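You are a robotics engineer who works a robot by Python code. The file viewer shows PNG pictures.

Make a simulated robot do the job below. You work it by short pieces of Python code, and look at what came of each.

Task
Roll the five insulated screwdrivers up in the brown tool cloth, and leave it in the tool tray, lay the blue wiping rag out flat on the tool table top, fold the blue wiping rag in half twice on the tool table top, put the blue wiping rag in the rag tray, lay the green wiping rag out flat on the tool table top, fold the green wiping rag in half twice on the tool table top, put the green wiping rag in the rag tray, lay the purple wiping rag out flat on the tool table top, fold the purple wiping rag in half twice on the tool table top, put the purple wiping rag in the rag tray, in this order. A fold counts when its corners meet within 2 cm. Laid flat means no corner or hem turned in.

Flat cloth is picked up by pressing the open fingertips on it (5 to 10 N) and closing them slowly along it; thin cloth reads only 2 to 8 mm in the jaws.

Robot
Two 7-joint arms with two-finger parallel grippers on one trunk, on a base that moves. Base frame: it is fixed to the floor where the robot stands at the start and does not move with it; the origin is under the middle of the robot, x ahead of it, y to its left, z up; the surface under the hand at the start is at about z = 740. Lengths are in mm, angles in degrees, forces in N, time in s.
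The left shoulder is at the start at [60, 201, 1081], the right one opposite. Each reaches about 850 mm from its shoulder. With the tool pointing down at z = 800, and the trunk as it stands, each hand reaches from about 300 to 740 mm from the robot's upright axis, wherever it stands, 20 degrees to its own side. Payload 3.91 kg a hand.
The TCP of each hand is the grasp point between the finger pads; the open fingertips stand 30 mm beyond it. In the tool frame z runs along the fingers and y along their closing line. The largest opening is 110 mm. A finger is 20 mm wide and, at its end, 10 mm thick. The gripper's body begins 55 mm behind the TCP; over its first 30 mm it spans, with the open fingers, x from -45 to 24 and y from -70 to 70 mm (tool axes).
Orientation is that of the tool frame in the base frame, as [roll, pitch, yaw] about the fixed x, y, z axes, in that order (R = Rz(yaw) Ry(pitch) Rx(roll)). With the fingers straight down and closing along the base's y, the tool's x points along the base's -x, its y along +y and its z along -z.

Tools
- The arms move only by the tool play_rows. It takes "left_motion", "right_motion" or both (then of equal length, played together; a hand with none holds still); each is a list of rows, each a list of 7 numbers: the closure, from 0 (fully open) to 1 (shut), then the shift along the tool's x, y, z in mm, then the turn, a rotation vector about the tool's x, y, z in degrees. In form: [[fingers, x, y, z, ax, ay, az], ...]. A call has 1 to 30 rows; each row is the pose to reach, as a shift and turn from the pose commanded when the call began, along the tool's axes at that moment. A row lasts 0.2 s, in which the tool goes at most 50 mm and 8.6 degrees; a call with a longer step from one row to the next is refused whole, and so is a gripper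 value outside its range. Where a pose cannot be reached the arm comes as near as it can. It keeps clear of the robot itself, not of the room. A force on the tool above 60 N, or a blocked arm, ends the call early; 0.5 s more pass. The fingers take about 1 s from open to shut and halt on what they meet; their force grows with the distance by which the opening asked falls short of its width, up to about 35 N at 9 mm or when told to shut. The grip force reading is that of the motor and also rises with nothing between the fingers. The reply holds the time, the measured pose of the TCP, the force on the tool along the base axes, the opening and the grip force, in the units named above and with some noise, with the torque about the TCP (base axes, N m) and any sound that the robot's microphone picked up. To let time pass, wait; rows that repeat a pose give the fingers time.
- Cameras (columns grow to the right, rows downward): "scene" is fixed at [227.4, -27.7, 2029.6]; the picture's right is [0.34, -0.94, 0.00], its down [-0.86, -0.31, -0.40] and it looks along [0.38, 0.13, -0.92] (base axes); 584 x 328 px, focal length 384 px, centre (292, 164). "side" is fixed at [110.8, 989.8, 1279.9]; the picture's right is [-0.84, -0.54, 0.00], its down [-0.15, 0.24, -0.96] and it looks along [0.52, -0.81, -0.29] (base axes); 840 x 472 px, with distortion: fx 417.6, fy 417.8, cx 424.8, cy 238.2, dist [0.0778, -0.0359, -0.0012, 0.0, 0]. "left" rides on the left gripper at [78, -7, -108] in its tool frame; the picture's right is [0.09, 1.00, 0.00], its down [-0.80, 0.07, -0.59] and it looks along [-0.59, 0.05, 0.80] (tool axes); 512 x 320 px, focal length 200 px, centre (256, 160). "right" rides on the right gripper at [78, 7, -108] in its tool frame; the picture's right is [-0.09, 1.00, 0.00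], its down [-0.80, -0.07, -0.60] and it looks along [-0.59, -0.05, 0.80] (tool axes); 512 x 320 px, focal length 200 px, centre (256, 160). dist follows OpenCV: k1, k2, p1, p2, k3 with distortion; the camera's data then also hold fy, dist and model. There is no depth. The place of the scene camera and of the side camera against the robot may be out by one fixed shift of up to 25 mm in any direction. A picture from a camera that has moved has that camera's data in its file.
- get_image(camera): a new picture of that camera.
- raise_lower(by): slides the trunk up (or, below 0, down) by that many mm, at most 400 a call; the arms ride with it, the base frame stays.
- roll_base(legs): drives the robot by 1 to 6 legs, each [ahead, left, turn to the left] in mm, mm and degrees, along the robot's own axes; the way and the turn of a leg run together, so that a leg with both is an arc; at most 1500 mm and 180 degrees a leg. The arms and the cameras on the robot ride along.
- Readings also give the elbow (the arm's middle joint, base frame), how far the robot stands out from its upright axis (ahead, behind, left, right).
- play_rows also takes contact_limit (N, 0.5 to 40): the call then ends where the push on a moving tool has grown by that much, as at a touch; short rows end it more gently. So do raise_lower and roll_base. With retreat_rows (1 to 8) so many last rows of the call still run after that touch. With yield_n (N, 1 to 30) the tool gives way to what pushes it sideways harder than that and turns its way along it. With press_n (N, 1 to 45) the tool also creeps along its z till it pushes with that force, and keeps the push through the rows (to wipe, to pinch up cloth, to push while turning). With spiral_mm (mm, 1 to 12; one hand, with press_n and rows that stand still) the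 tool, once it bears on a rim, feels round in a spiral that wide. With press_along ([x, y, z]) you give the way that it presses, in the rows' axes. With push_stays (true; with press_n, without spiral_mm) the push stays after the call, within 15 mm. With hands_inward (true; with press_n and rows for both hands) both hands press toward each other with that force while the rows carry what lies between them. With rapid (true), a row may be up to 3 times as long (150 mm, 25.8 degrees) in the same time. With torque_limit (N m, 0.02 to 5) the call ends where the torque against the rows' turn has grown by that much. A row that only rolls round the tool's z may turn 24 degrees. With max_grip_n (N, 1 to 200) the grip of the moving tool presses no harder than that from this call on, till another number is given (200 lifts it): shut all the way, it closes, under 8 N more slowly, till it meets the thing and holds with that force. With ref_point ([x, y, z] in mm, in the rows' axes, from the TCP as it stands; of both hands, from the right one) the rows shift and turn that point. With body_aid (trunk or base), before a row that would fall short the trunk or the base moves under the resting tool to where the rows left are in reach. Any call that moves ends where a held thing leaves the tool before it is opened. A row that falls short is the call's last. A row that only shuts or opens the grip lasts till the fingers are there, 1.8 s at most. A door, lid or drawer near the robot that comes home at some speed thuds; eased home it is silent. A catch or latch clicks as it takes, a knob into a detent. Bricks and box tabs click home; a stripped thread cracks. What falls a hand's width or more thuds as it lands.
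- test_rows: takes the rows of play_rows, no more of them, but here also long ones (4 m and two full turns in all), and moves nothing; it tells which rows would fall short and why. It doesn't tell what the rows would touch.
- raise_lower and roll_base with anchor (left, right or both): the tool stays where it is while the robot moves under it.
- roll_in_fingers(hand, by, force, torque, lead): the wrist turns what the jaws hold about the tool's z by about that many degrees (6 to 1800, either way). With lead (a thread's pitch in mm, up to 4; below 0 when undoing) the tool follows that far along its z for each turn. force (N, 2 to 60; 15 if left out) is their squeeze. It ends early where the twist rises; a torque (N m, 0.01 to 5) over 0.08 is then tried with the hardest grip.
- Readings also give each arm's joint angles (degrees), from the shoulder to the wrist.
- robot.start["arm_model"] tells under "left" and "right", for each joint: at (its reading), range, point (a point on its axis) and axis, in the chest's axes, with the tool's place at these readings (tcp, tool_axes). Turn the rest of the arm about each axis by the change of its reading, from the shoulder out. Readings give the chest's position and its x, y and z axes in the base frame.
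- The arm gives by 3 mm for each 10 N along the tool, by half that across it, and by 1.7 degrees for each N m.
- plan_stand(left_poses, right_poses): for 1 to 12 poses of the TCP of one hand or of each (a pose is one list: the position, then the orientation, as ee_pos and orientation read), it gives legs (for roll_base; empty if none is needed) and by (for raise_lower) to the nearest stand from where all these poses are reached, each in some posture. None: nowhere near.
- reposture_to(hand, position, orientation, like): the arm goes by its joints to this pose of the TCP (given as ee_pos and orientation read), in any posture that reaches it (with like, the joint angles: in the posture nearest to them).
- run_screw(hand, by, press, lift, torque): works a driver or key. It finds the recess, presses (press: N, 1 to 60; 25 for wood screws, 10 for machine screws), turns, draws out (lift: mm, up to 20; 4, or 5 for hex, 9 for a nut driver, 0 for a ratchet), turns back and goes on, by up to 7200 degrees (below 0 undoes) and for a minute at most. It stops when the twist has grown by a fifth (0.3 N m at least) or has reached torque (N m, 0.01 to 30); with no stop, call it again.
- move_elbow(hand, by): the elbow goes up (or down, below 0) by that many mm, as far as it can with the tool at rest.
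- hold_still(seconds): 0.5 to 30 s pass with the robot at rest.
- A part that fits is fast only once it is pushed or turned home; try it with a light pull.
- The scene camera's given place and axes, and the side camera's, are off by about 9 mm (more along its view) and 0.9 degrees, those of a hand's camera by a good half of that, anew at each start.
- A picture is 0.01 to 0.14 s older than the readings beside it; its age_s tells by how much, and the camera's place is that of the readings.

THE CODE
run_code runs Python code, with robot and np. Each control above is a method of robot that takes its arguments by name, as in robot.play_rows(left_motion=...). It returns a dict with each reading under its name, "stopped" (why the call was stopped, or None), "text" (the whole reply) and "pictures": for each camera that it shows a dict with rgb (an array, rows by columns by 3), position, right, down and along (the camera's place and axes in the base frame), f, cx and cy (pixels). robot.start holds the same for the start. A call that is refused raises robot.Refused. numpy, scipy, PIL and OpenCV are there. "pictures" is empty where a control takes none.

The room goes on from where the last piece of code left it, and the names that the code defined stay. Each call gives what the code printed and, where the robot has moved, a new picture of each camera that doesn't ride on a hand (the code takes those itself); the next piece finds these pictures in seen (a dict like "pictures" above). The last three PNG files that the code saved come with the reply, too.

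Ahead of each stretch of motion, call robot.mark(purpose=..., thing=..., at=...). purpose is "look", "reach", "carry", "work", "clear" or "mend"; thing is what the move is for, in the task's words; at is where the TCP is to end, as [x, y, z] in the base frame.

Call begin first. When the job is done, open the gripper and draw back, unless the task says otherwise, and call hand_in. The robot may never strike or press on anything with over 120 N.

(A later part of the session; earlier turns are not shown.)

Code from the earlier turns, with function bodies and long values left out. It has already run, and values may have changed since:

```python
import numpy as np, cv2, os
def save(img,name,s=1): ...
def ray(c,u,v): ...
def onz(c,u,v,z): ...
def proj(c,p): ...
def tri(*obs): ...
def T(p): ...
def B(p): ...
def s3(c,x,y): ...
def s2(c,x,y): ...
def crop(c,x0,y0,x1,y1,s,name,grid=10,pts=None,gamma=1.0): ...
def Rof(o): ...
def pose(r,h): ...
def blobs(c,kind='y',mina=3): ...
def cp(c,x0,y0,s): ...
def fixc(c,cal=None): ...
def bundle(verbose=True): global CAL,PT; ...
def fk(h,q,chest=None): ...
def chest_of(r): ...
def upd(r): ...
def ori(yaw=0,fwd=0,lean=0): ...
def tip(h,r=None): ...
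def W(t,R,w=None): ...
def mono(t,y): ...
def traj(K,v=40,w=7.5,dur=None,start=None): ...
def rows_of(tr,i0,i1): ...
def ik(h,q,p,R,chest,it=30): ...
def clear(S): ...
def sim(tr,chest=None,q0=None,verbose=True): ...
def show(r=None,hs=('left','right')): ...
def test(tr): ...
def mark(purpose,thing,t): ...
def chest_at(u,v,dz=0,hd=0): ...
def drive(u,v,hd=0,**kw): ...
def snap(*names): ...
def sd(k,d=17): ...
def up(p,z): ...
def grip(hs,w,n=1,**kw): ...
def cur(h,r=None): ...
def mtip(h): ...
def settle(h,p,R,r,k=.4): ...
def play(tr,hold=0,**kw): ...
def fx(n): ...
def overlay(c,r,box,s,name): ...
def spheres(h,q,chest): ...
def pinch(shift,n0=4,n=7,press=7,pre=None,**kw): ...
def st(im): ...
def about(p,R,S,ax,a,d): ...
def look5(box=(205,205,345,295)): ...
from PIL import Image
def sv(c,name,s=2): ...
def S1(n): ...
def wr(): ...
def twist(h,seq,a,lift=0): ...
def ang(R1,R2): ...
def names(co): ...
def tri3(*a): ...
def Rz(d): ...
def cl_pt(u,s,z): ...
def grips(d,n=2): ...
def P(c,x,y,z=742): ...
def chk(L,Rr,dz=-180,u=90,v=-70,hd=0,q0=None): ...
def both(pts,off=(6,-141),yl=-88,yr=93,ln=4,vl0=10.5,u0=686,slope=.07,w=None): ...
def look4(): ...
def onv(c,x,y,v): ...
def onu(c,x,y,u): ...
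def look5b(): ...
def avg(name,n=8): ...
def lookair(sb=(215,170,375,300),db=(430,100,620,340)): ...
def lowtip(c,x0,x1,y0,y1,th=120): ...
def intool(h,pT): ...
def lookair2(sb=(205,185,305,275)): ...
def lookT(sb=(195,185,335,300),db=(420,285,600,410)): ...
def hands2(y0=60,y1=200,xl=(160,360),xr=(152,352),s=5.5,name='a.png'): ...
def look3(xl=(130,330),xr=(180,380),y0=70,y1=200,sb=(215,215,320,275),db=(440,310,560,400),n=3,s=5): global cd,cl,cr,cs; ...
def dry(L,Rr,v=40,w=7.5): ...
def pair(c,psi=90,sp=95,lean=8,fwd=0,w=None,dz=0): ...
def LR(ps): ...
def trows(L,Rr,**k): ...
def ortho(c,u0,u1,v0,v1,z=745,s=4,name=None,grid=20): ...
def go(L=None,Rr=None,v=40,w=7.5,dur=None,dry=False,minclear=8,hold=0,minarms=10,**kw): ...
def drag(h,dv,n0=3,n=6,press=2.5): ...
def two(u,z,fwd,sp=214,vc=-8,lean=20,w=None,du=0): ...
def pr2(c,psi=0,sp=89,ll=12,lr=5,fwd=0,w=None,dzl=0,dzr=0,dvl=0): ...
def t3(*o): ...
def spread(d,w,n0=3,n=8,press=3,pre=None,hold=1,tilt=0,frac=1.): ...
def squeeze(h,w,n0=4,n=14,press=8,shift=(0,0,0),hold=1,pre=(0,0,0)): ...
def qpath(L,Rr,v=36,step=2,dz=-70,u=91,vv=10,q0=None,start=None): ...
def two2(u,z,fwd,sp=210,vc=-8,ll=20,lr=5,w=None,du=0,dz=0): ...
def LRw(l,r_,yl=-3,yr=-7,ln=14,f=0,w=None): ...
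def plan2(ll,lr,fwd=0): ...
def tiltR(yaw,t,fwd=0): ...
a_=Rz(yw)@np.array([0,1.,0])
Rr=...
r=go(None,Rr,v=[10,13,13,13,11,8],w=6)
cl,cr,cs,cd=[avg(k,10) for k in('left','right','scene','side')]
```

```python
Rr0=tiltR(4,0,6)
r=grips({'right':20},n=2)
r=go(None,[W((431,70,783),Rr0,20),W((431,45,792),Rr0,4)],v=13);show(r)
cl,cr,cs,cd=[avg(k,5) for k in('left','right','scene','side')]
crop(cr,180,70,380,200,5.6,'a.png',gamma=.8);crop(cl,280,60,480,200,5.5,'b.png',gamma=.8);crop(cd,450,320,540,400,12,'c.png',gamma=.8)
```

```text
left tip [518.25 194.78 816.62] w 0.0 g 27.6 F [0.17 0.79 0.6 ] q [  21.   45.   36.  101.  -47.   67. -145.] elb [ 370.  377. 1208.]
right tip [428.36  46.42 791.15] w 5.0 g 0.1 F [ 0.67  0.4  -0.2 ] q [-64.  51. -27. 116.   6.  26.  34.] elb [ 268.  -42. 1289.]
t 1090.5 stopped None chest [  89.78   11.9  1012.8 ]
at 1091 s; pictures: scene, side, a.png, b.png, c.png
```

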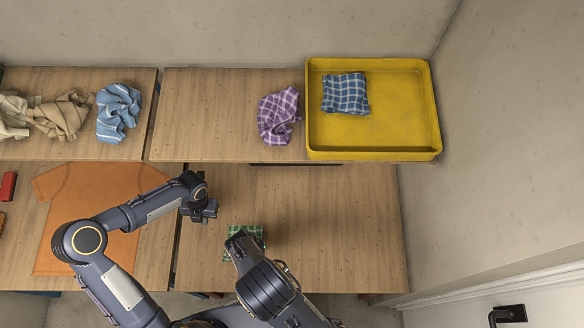

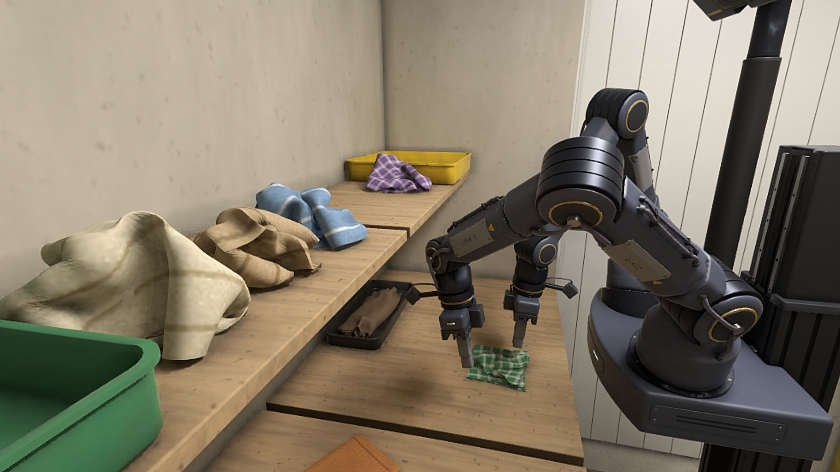

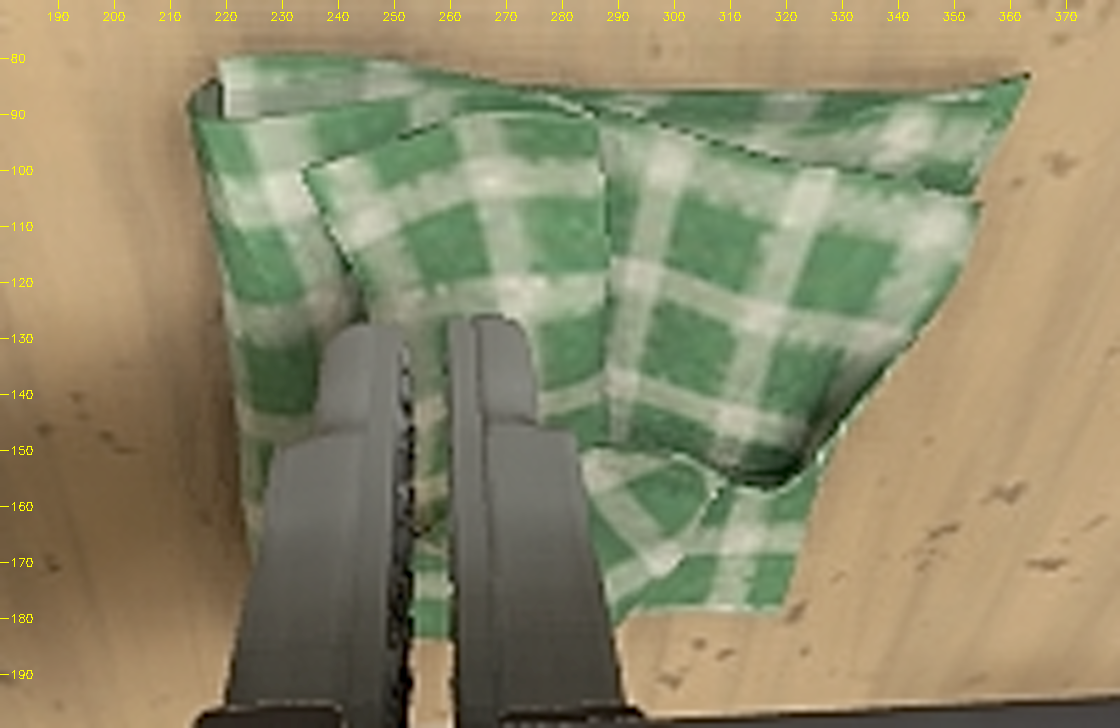

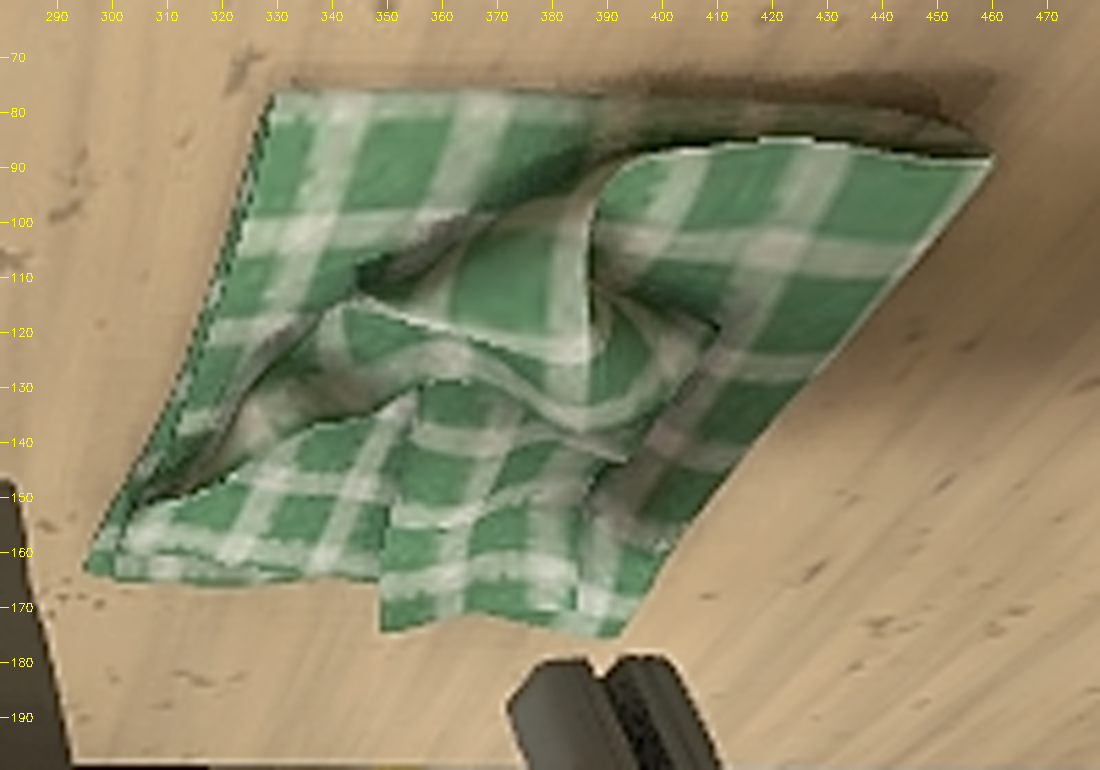

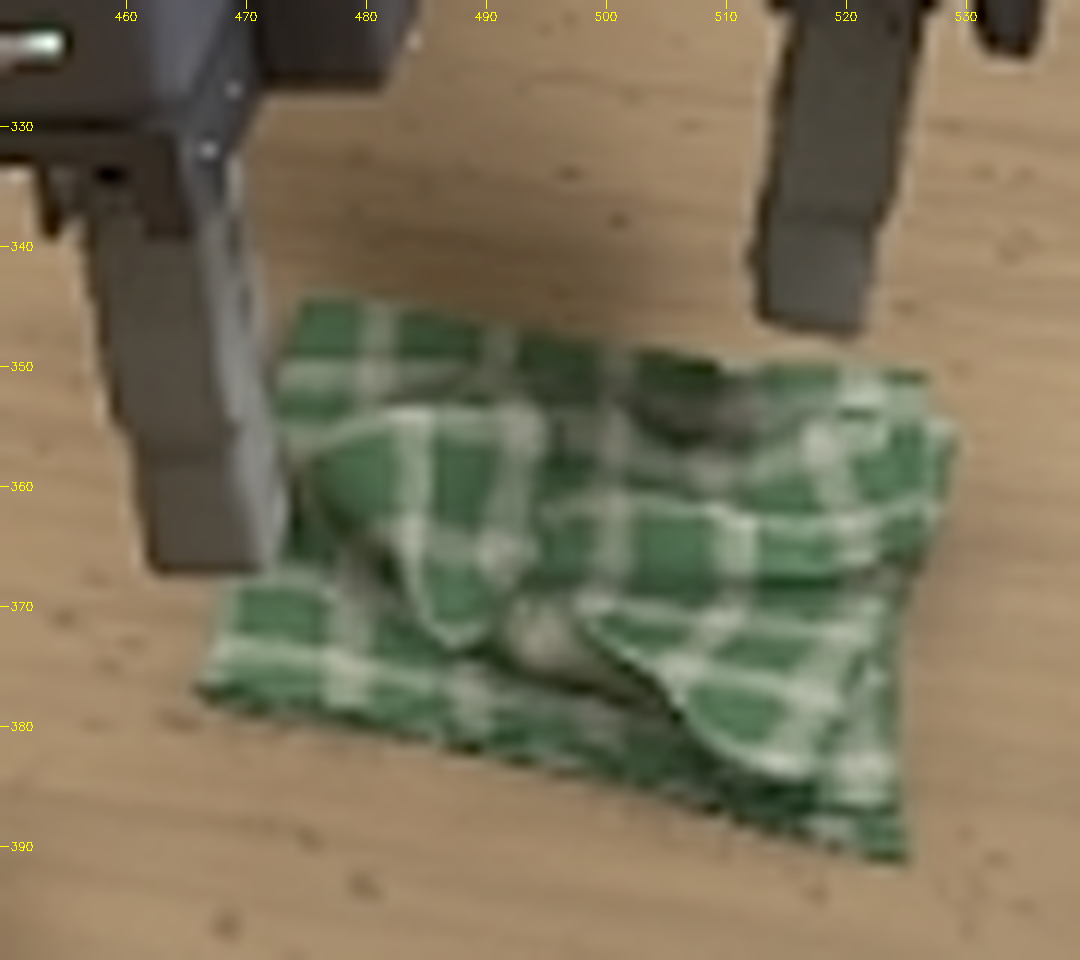

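```python
cl,cr,cs,cd=[avg(k,10) for k in('left','right','scene','side')]
for a,b in[((386,124),(484,354)),((385,137),(493,354.5)),((345,114),(487,373)),((392,92),(475,358.5)),((362,125),(492,365)),((460,89),(474.5,344.5)),((384,170),(524,352))]:
    print(a,b,t3((cl,*a),(cd,*b)))
print('D',t3((cl,384,170),(cr,234,100)),'B',P(cr,214,89,752),P(cr,221,140,752))
crop(cl,325,75,465,180,8.2,'a.png',gamma=.7,grid=5)
a=ortho(cl,390,550,-10,150,z=758,s=5);b=ortho(cr,390,550,-10,150,z=758,s=5)
Image.fromarray(np.hstack([a,b])).save('b.png')
```

```text
(386, 124) (484, 354) (array([497.8,  67. , 767.6]), [0.8, 0.8])
(385, 137) (493, 354.5) (array([478.1,  57.2, 763.6]), [0.7, 0.7])
(345, 114) (487, 373) (array([488.1,  94.9, 737.9]), [1.8, 1.8])
(392, 92) (475, 358.5) (array([519.4,  62.4, 748.4]), [2.7, 2.7])
(362, 125) (492, 365) (array([479.2,  75.3, 746.5]), [2.2, 2.2])
(460, 89) (474.5, 344.5) (array([526.1,   5.5, 751.9]), [1.1, 1.1])
(384, 170) (524, 352) (array([410.5,  21.5, 755.7]), [4.0, 4.0])
D (array([413.2,  26.5, 753.7]), [1.7, 1.7]) B [403.   11.8 752. ] [456.  11. 752.]
at 1091 s; pictures: a.png, b.png
```

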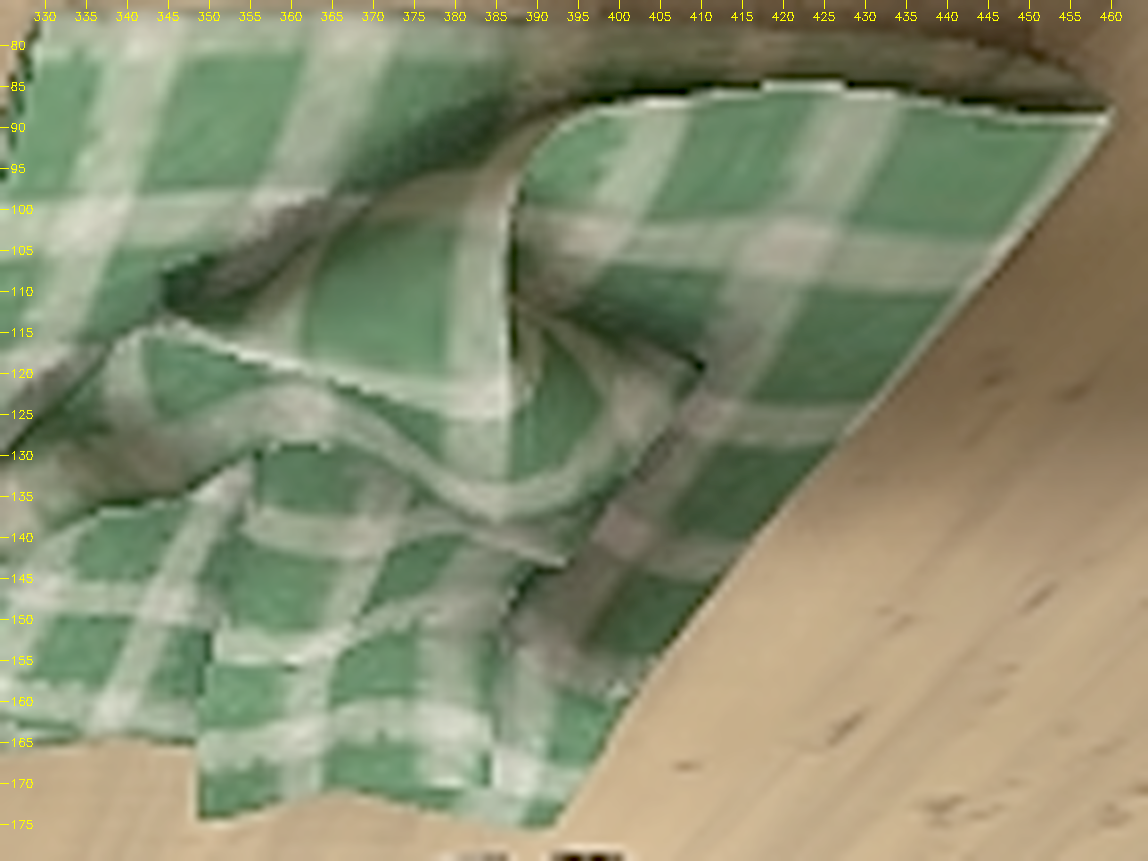

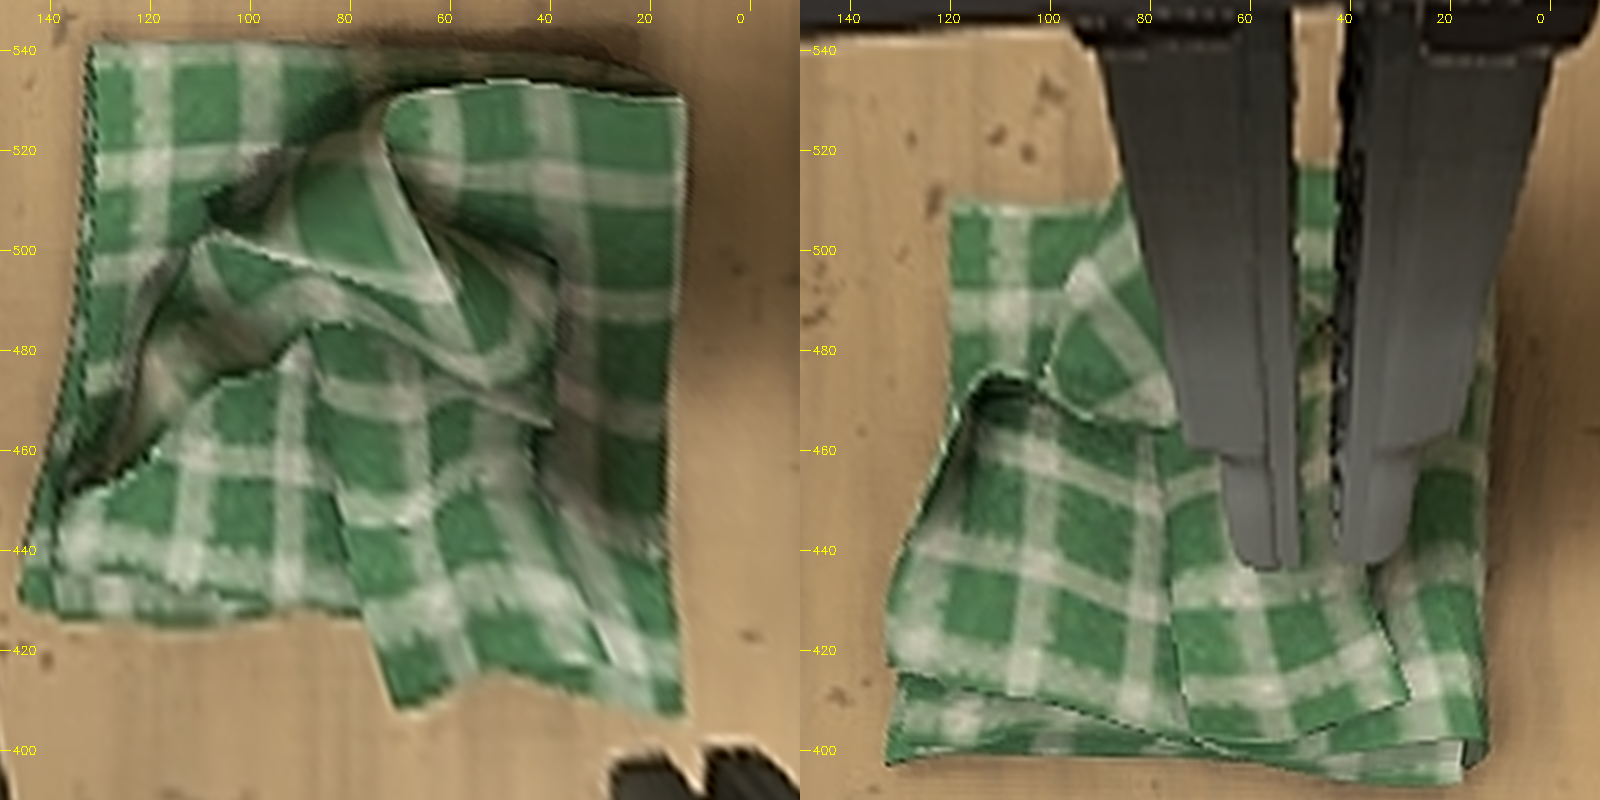

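```python
Rr0=tiltR(1,0,10)
def Lp_(psi,ll): return pr2((0,0,0),psi,82,ll,0)[0][1]
Rr=[W((428,27,783),Rr0,0),W((427.5,21,770),Rr0,0),W((428,21,753),Rr0,0)]
L=[W((520,165,813),Lp_(-4,12),20),W((518,120,810),Lp_(-3,13),34),W((515,85,808),Lp_(-2,14),38)]
dry(L,Rr,v=16)
mark('mend','green wiping rag',(428,68,778))
r=go(L,Rr,v=[14,16,12]);show(r)
look3(xl=(170,370),xr=(170,370),y0=60,y1=190,s=5,sb=(215,205,320,275),db=(440,310,550,400))
```

```text
sim left rows 8 clear (22, 'wrist-shelf', 0) ikerr 0.1 q [   7.   54.   35.   94.  -45.   70. -130.] elbow [ 421.  312. 1185.]
 sim right rows 8 clear (93, 'body-table', 8) ikerr 0.2 q [-62.  56. -28. 122.   6.  13.  36.] elbow [ 280.  -22. 1275.]
 arms (51, 'body/body', 0)
left tip [516.17  84.32 808.58] w 38.1 g 0.0 F [0.55 0.65 0.3 ] q [   6.   54.   35.   94.  -45.   70. -130.] elb [ 424.  309. 1187.]
right tip [425.75  19.94 750.95] w 0.1 g 27.2 F [-0.29 -0.22  1.7 ] q [-62.  56. -27. 122.   6.  12.  36.] elb [ 282.  -21. 1272.]
t 1092.9 stopped None chest [  89.84   11.77 1012.8 ]
at 1093 s; pictures: scene, side, a.png, b.png, c.png
```

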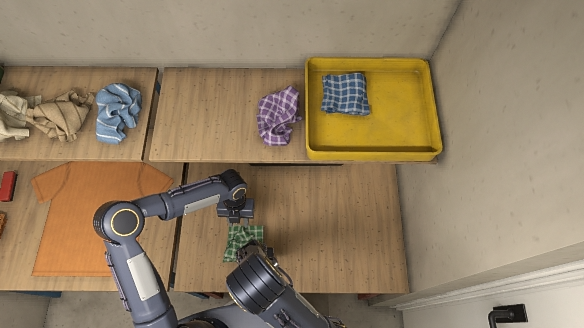

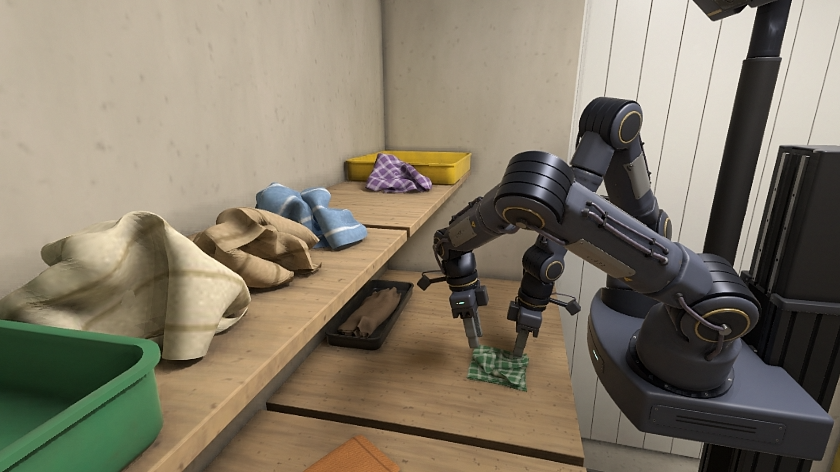

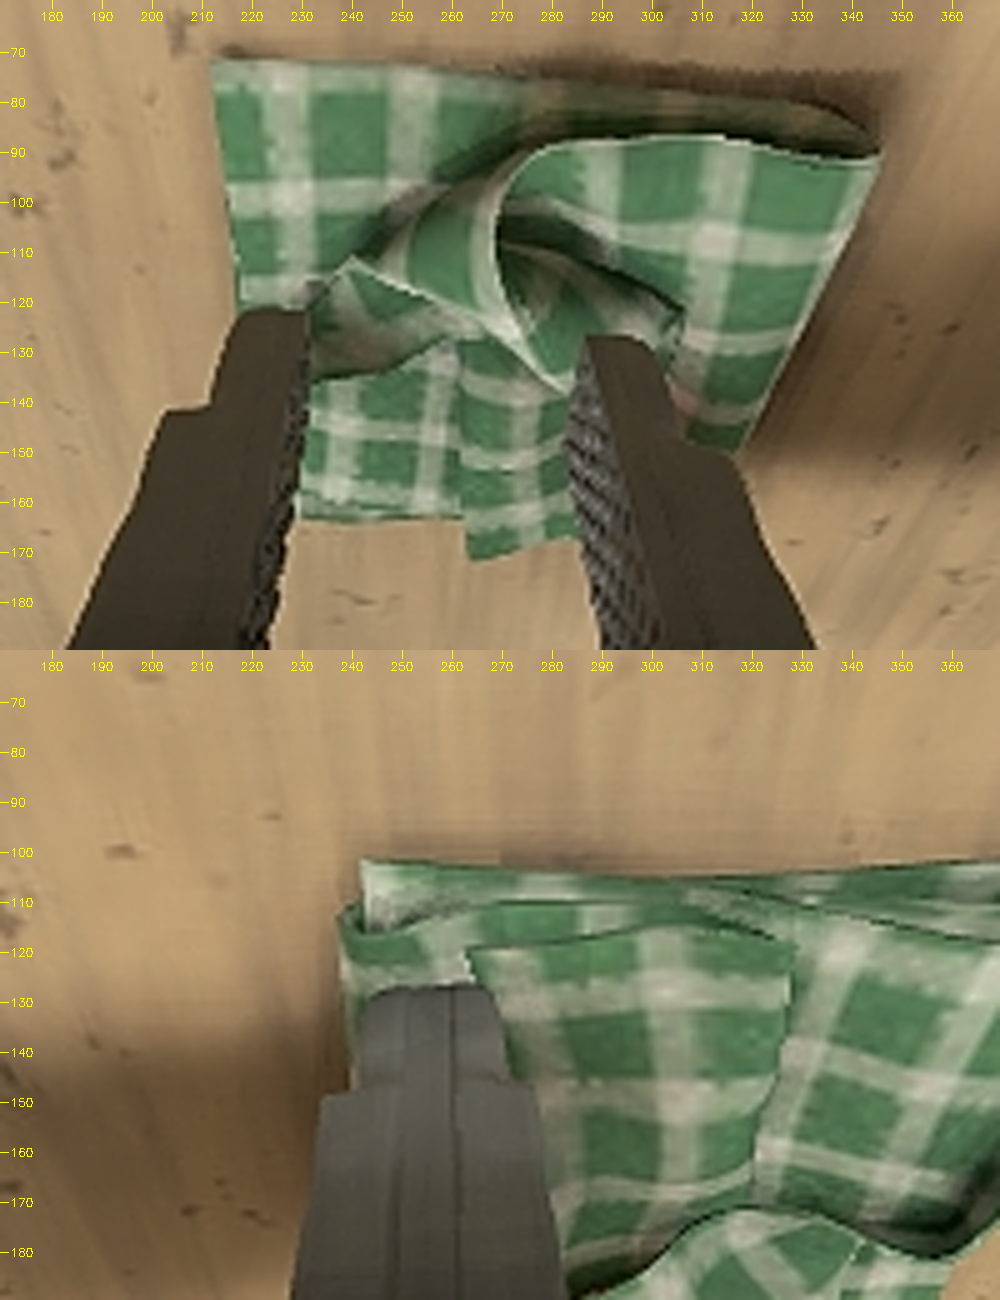

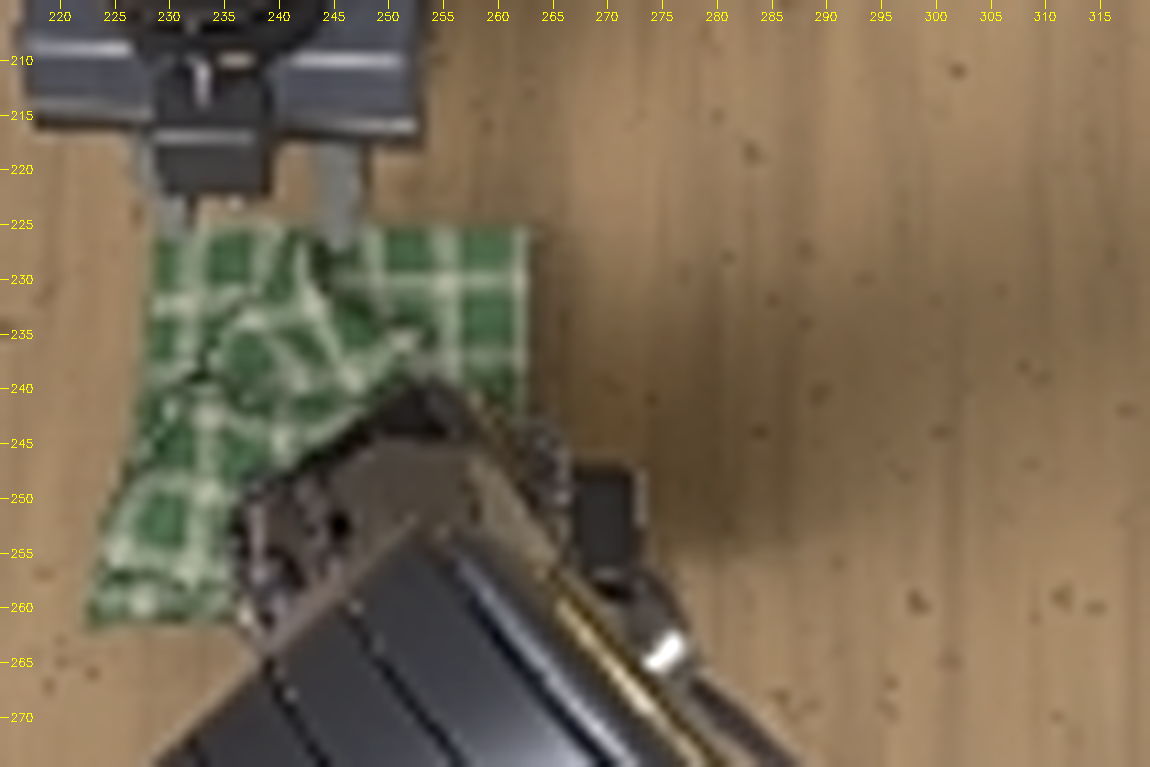

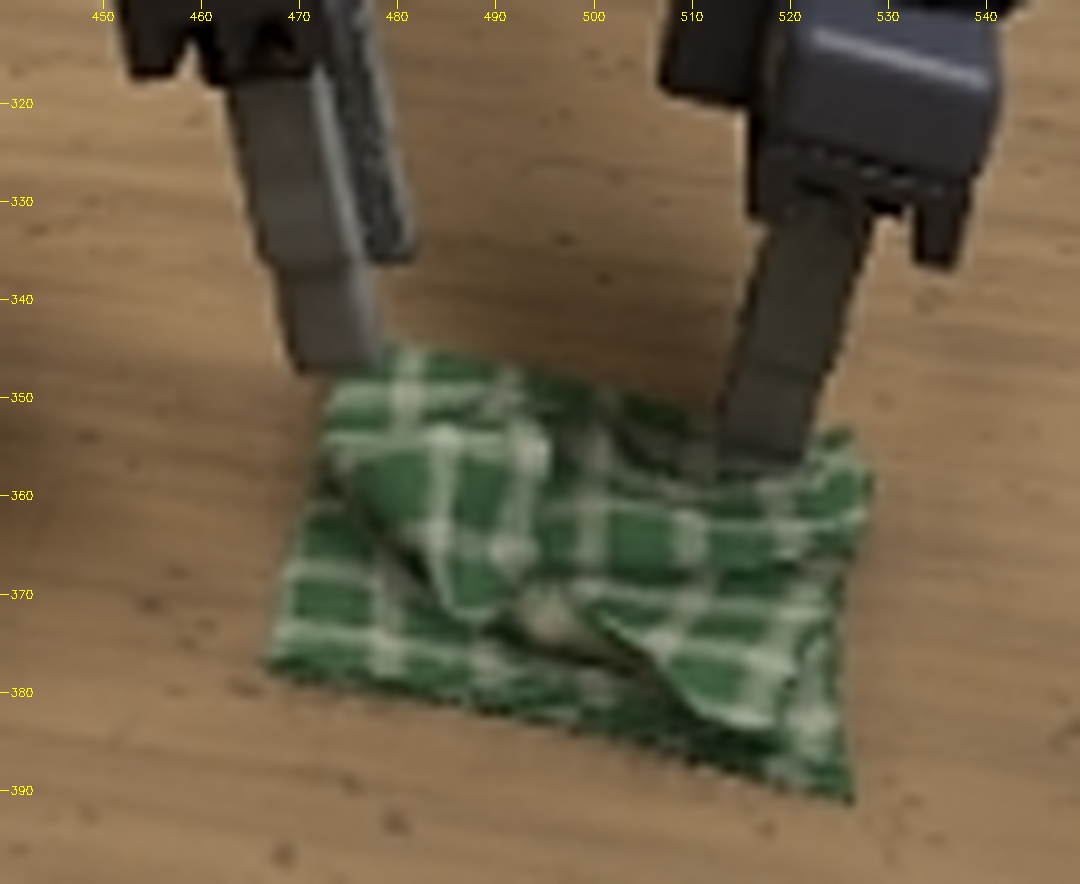

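```python
r=go(None,[W((429,18,762),Rr0,0),W((439,20.5,761),Rr0,0),W((440.5,21,751),Rr0,0)],v=8);show(r)
cr=avg('right',5);crop(cr,200,80,340,190,8,'a.png',gamma=.8)
```

```text
left tip [516.06  84.34 808.69] w 38.1 g 0.1 F [-0.44  0.26 -1.1 ] q [   6.   54.   35.   94.  -45.   70. -130.] elb [ 424.  309. 1187.]
right tip [438.65  22.34 750.74] w 0.1 g 27.3 F [-0.61 -0.21  0.  ] q [-61.  57. -28. 120.   6.  13.  35.] elb [ 286.  -24. 1270.]
t 1094.2 stopped None chest [  89.97   11.83 1012.8 ]
at 1094 s; pictures: scene, side, a.png
```

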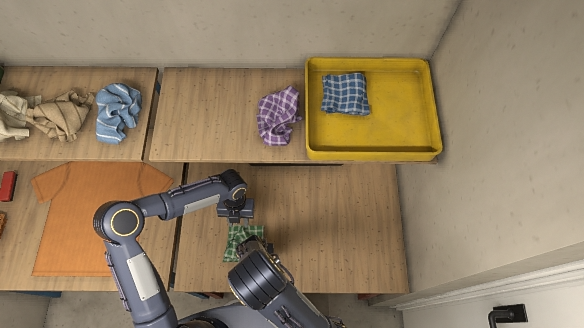

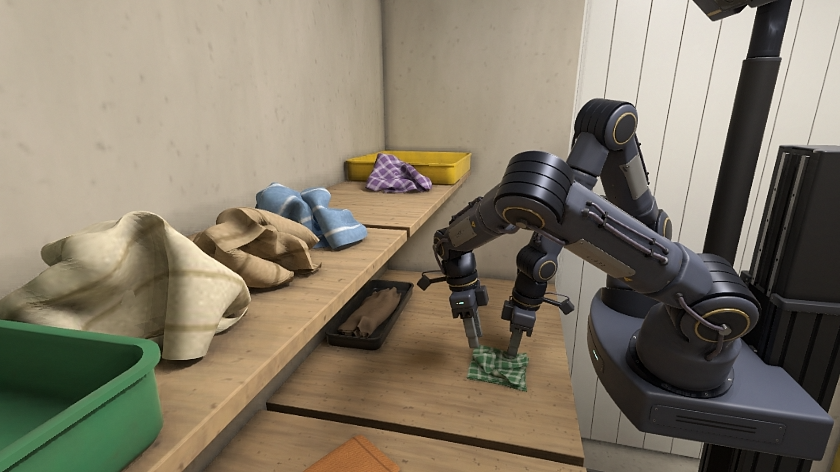

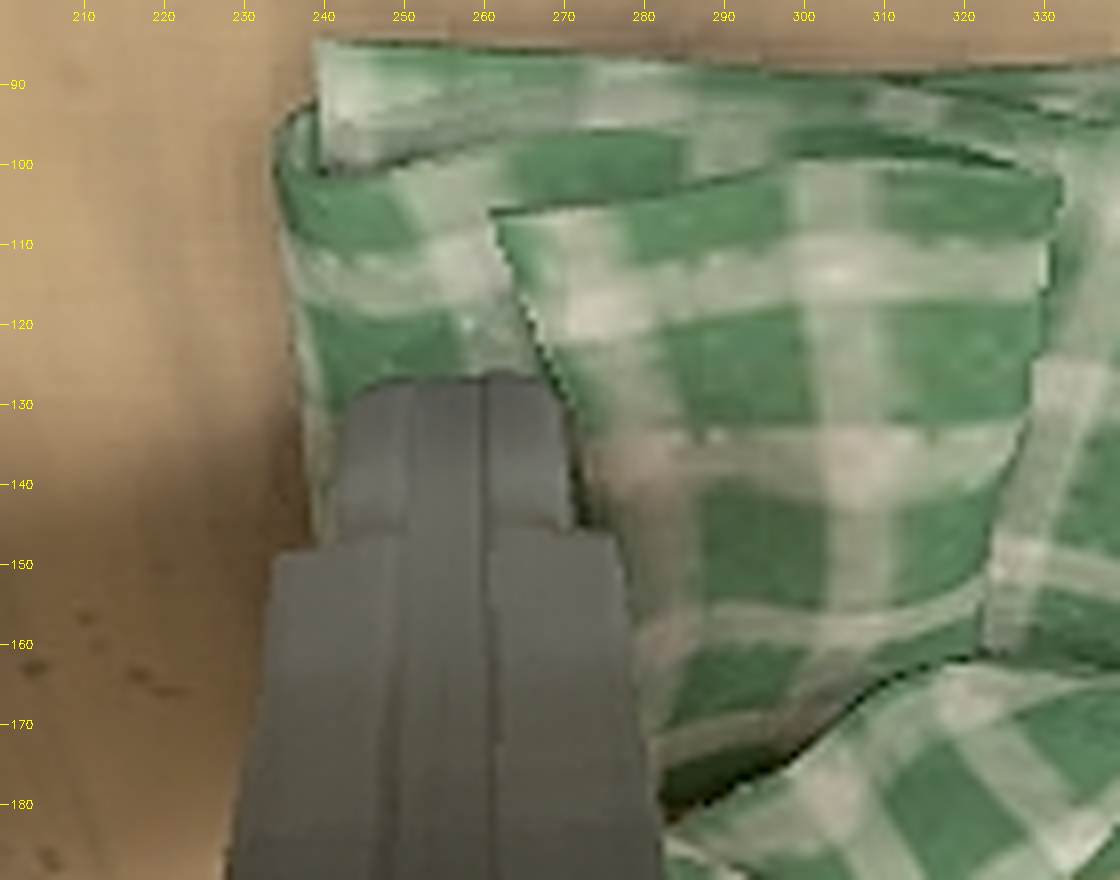

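```python
d_=Rz(1)@np.array([0,1.,0])
r=spread({'right':d_},98,n0=4,n=9,press=4,tilt=2.,pre={'right':-d_*1.5});show(r)
look3(xl=(170,370),xr=(160,360),y0=60,y1=190,s=5,sb=(215,205,320,275),db=(440,310,550,400))
```

```text
left tip [516.06  84.34 808.69] w 38.1 g 0.1 F [0.05 1.04 0.1 ] q [   6.   54.   35.   94.  -45.   70. -130.] elb [ 424.  309. 1187.]
right tip [438.21  70.15 749.05] w 97.7 g 0.1 F [1.2 0.1 0.1] q [-64.  60. -25. 114.   8.  16.  38.] elb [ 277.   -3. 1263.]
t 1097.4 stopped None chest [  89.84   11.77 1012.8 ]
at 1098 s; pictures: scene, side, a.png, b.png, c.png
```

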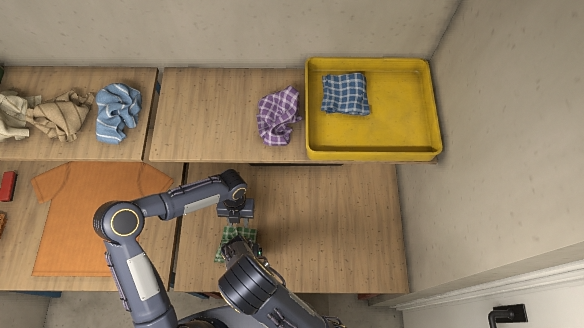

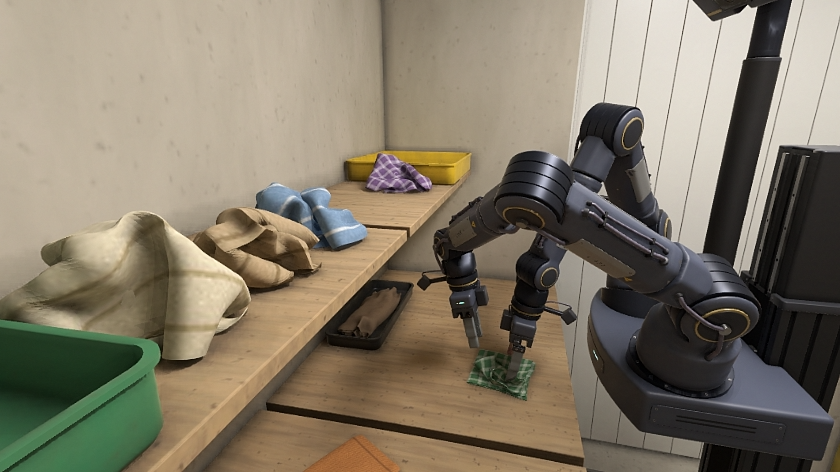

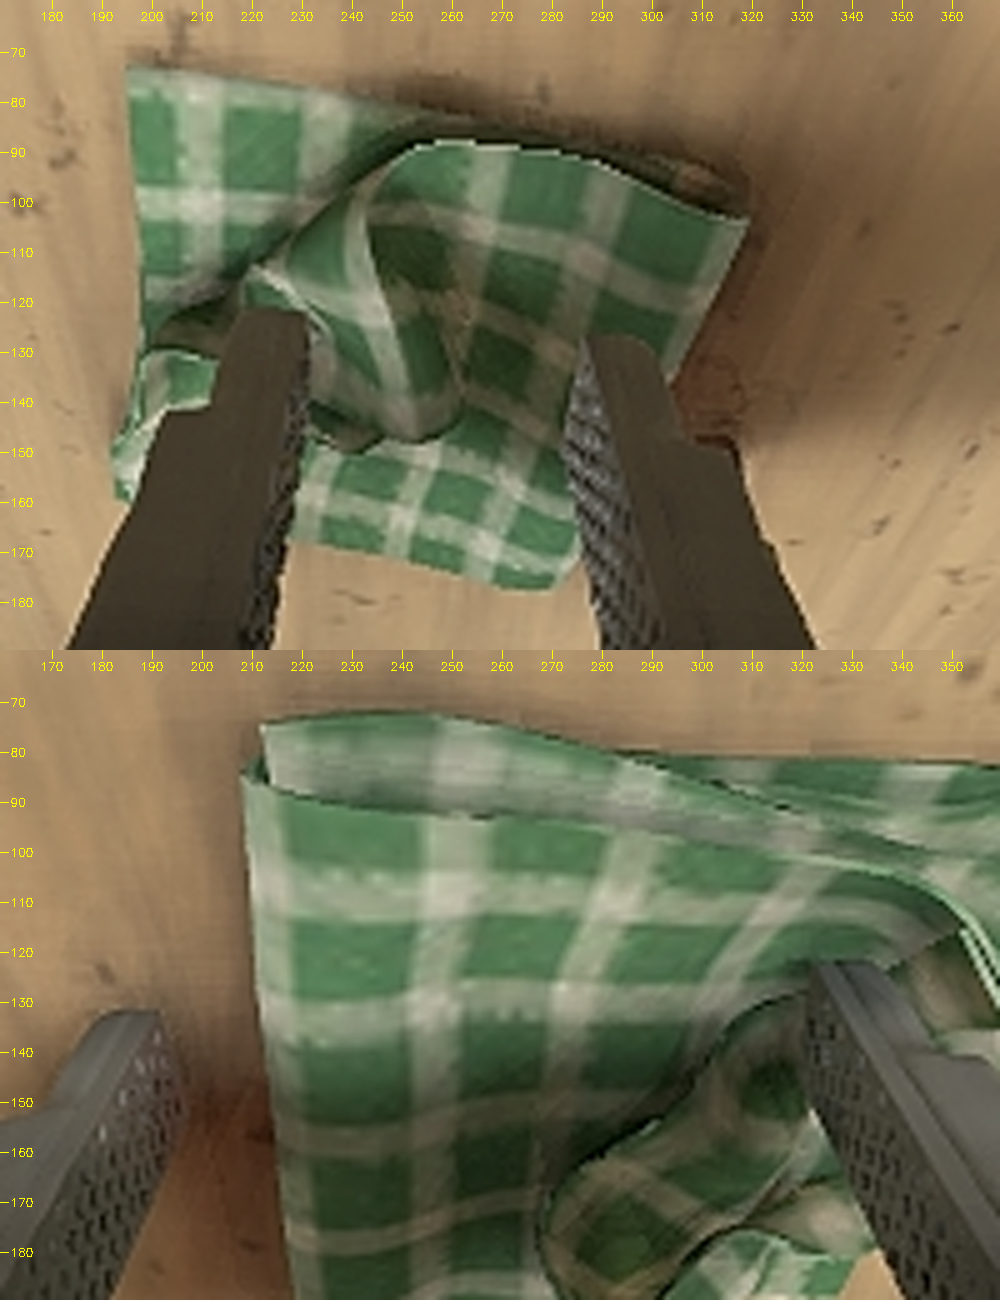

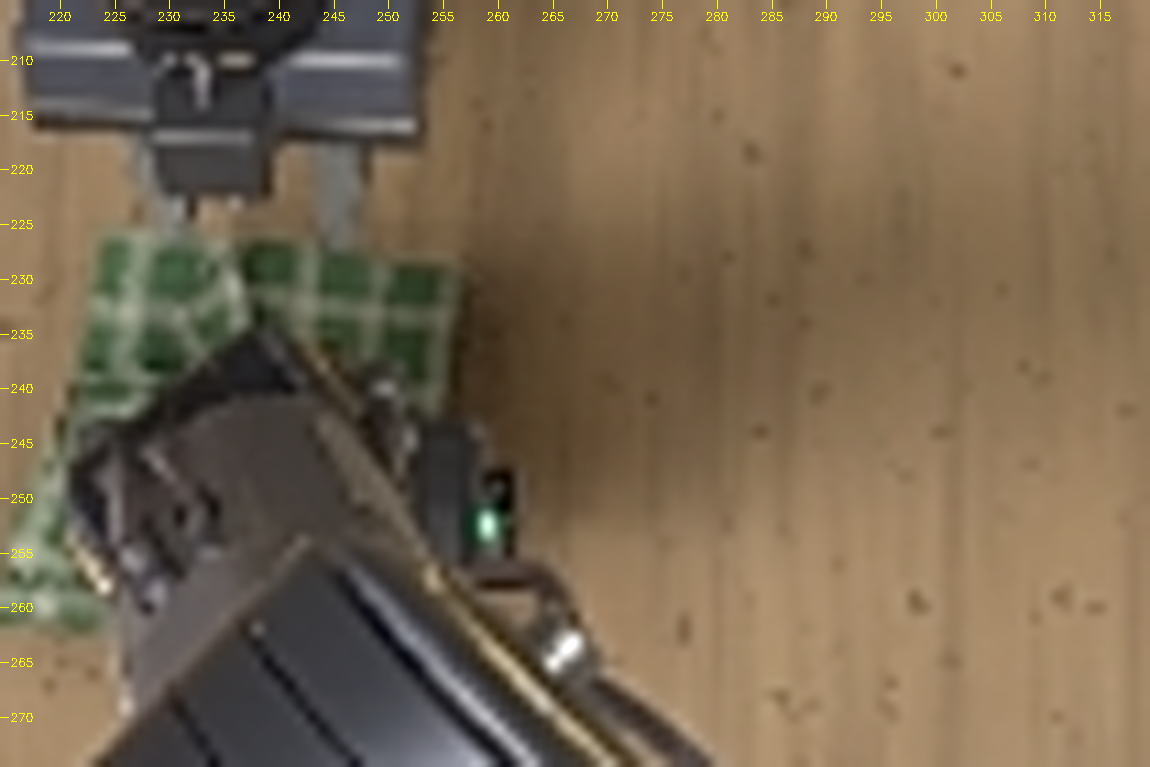

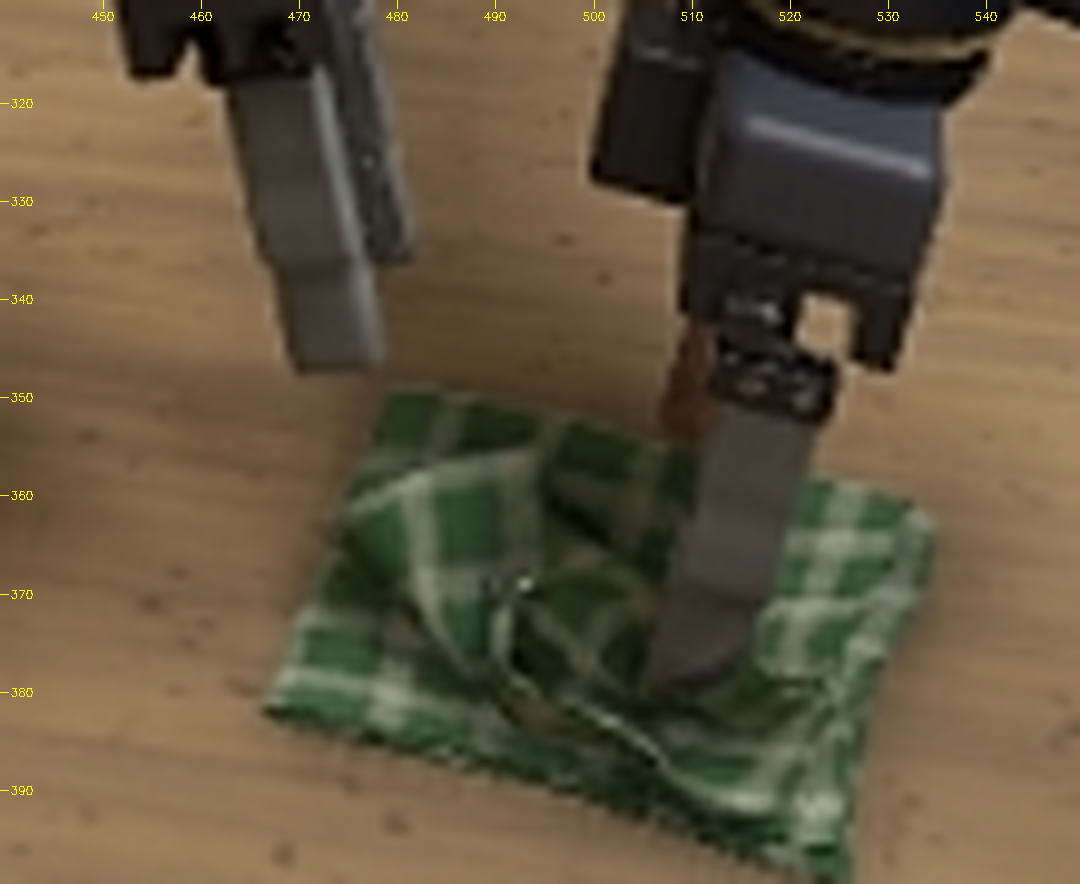

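```python
cl,cr,cs,cd=[avg(k,10) for k in('left','right','scene','side')]
crop(cr,195,60,440,205,4.7,'a.png',gamma=.7);crop(cl,180,62,330,185,7.5,'b.png',gamma=.7);crop(cd,460,343,540,405,14,'c.png',gamma=.6,grid=5)
```

```text
at 1098 s; pictures: a.png, b.png, c.png
```

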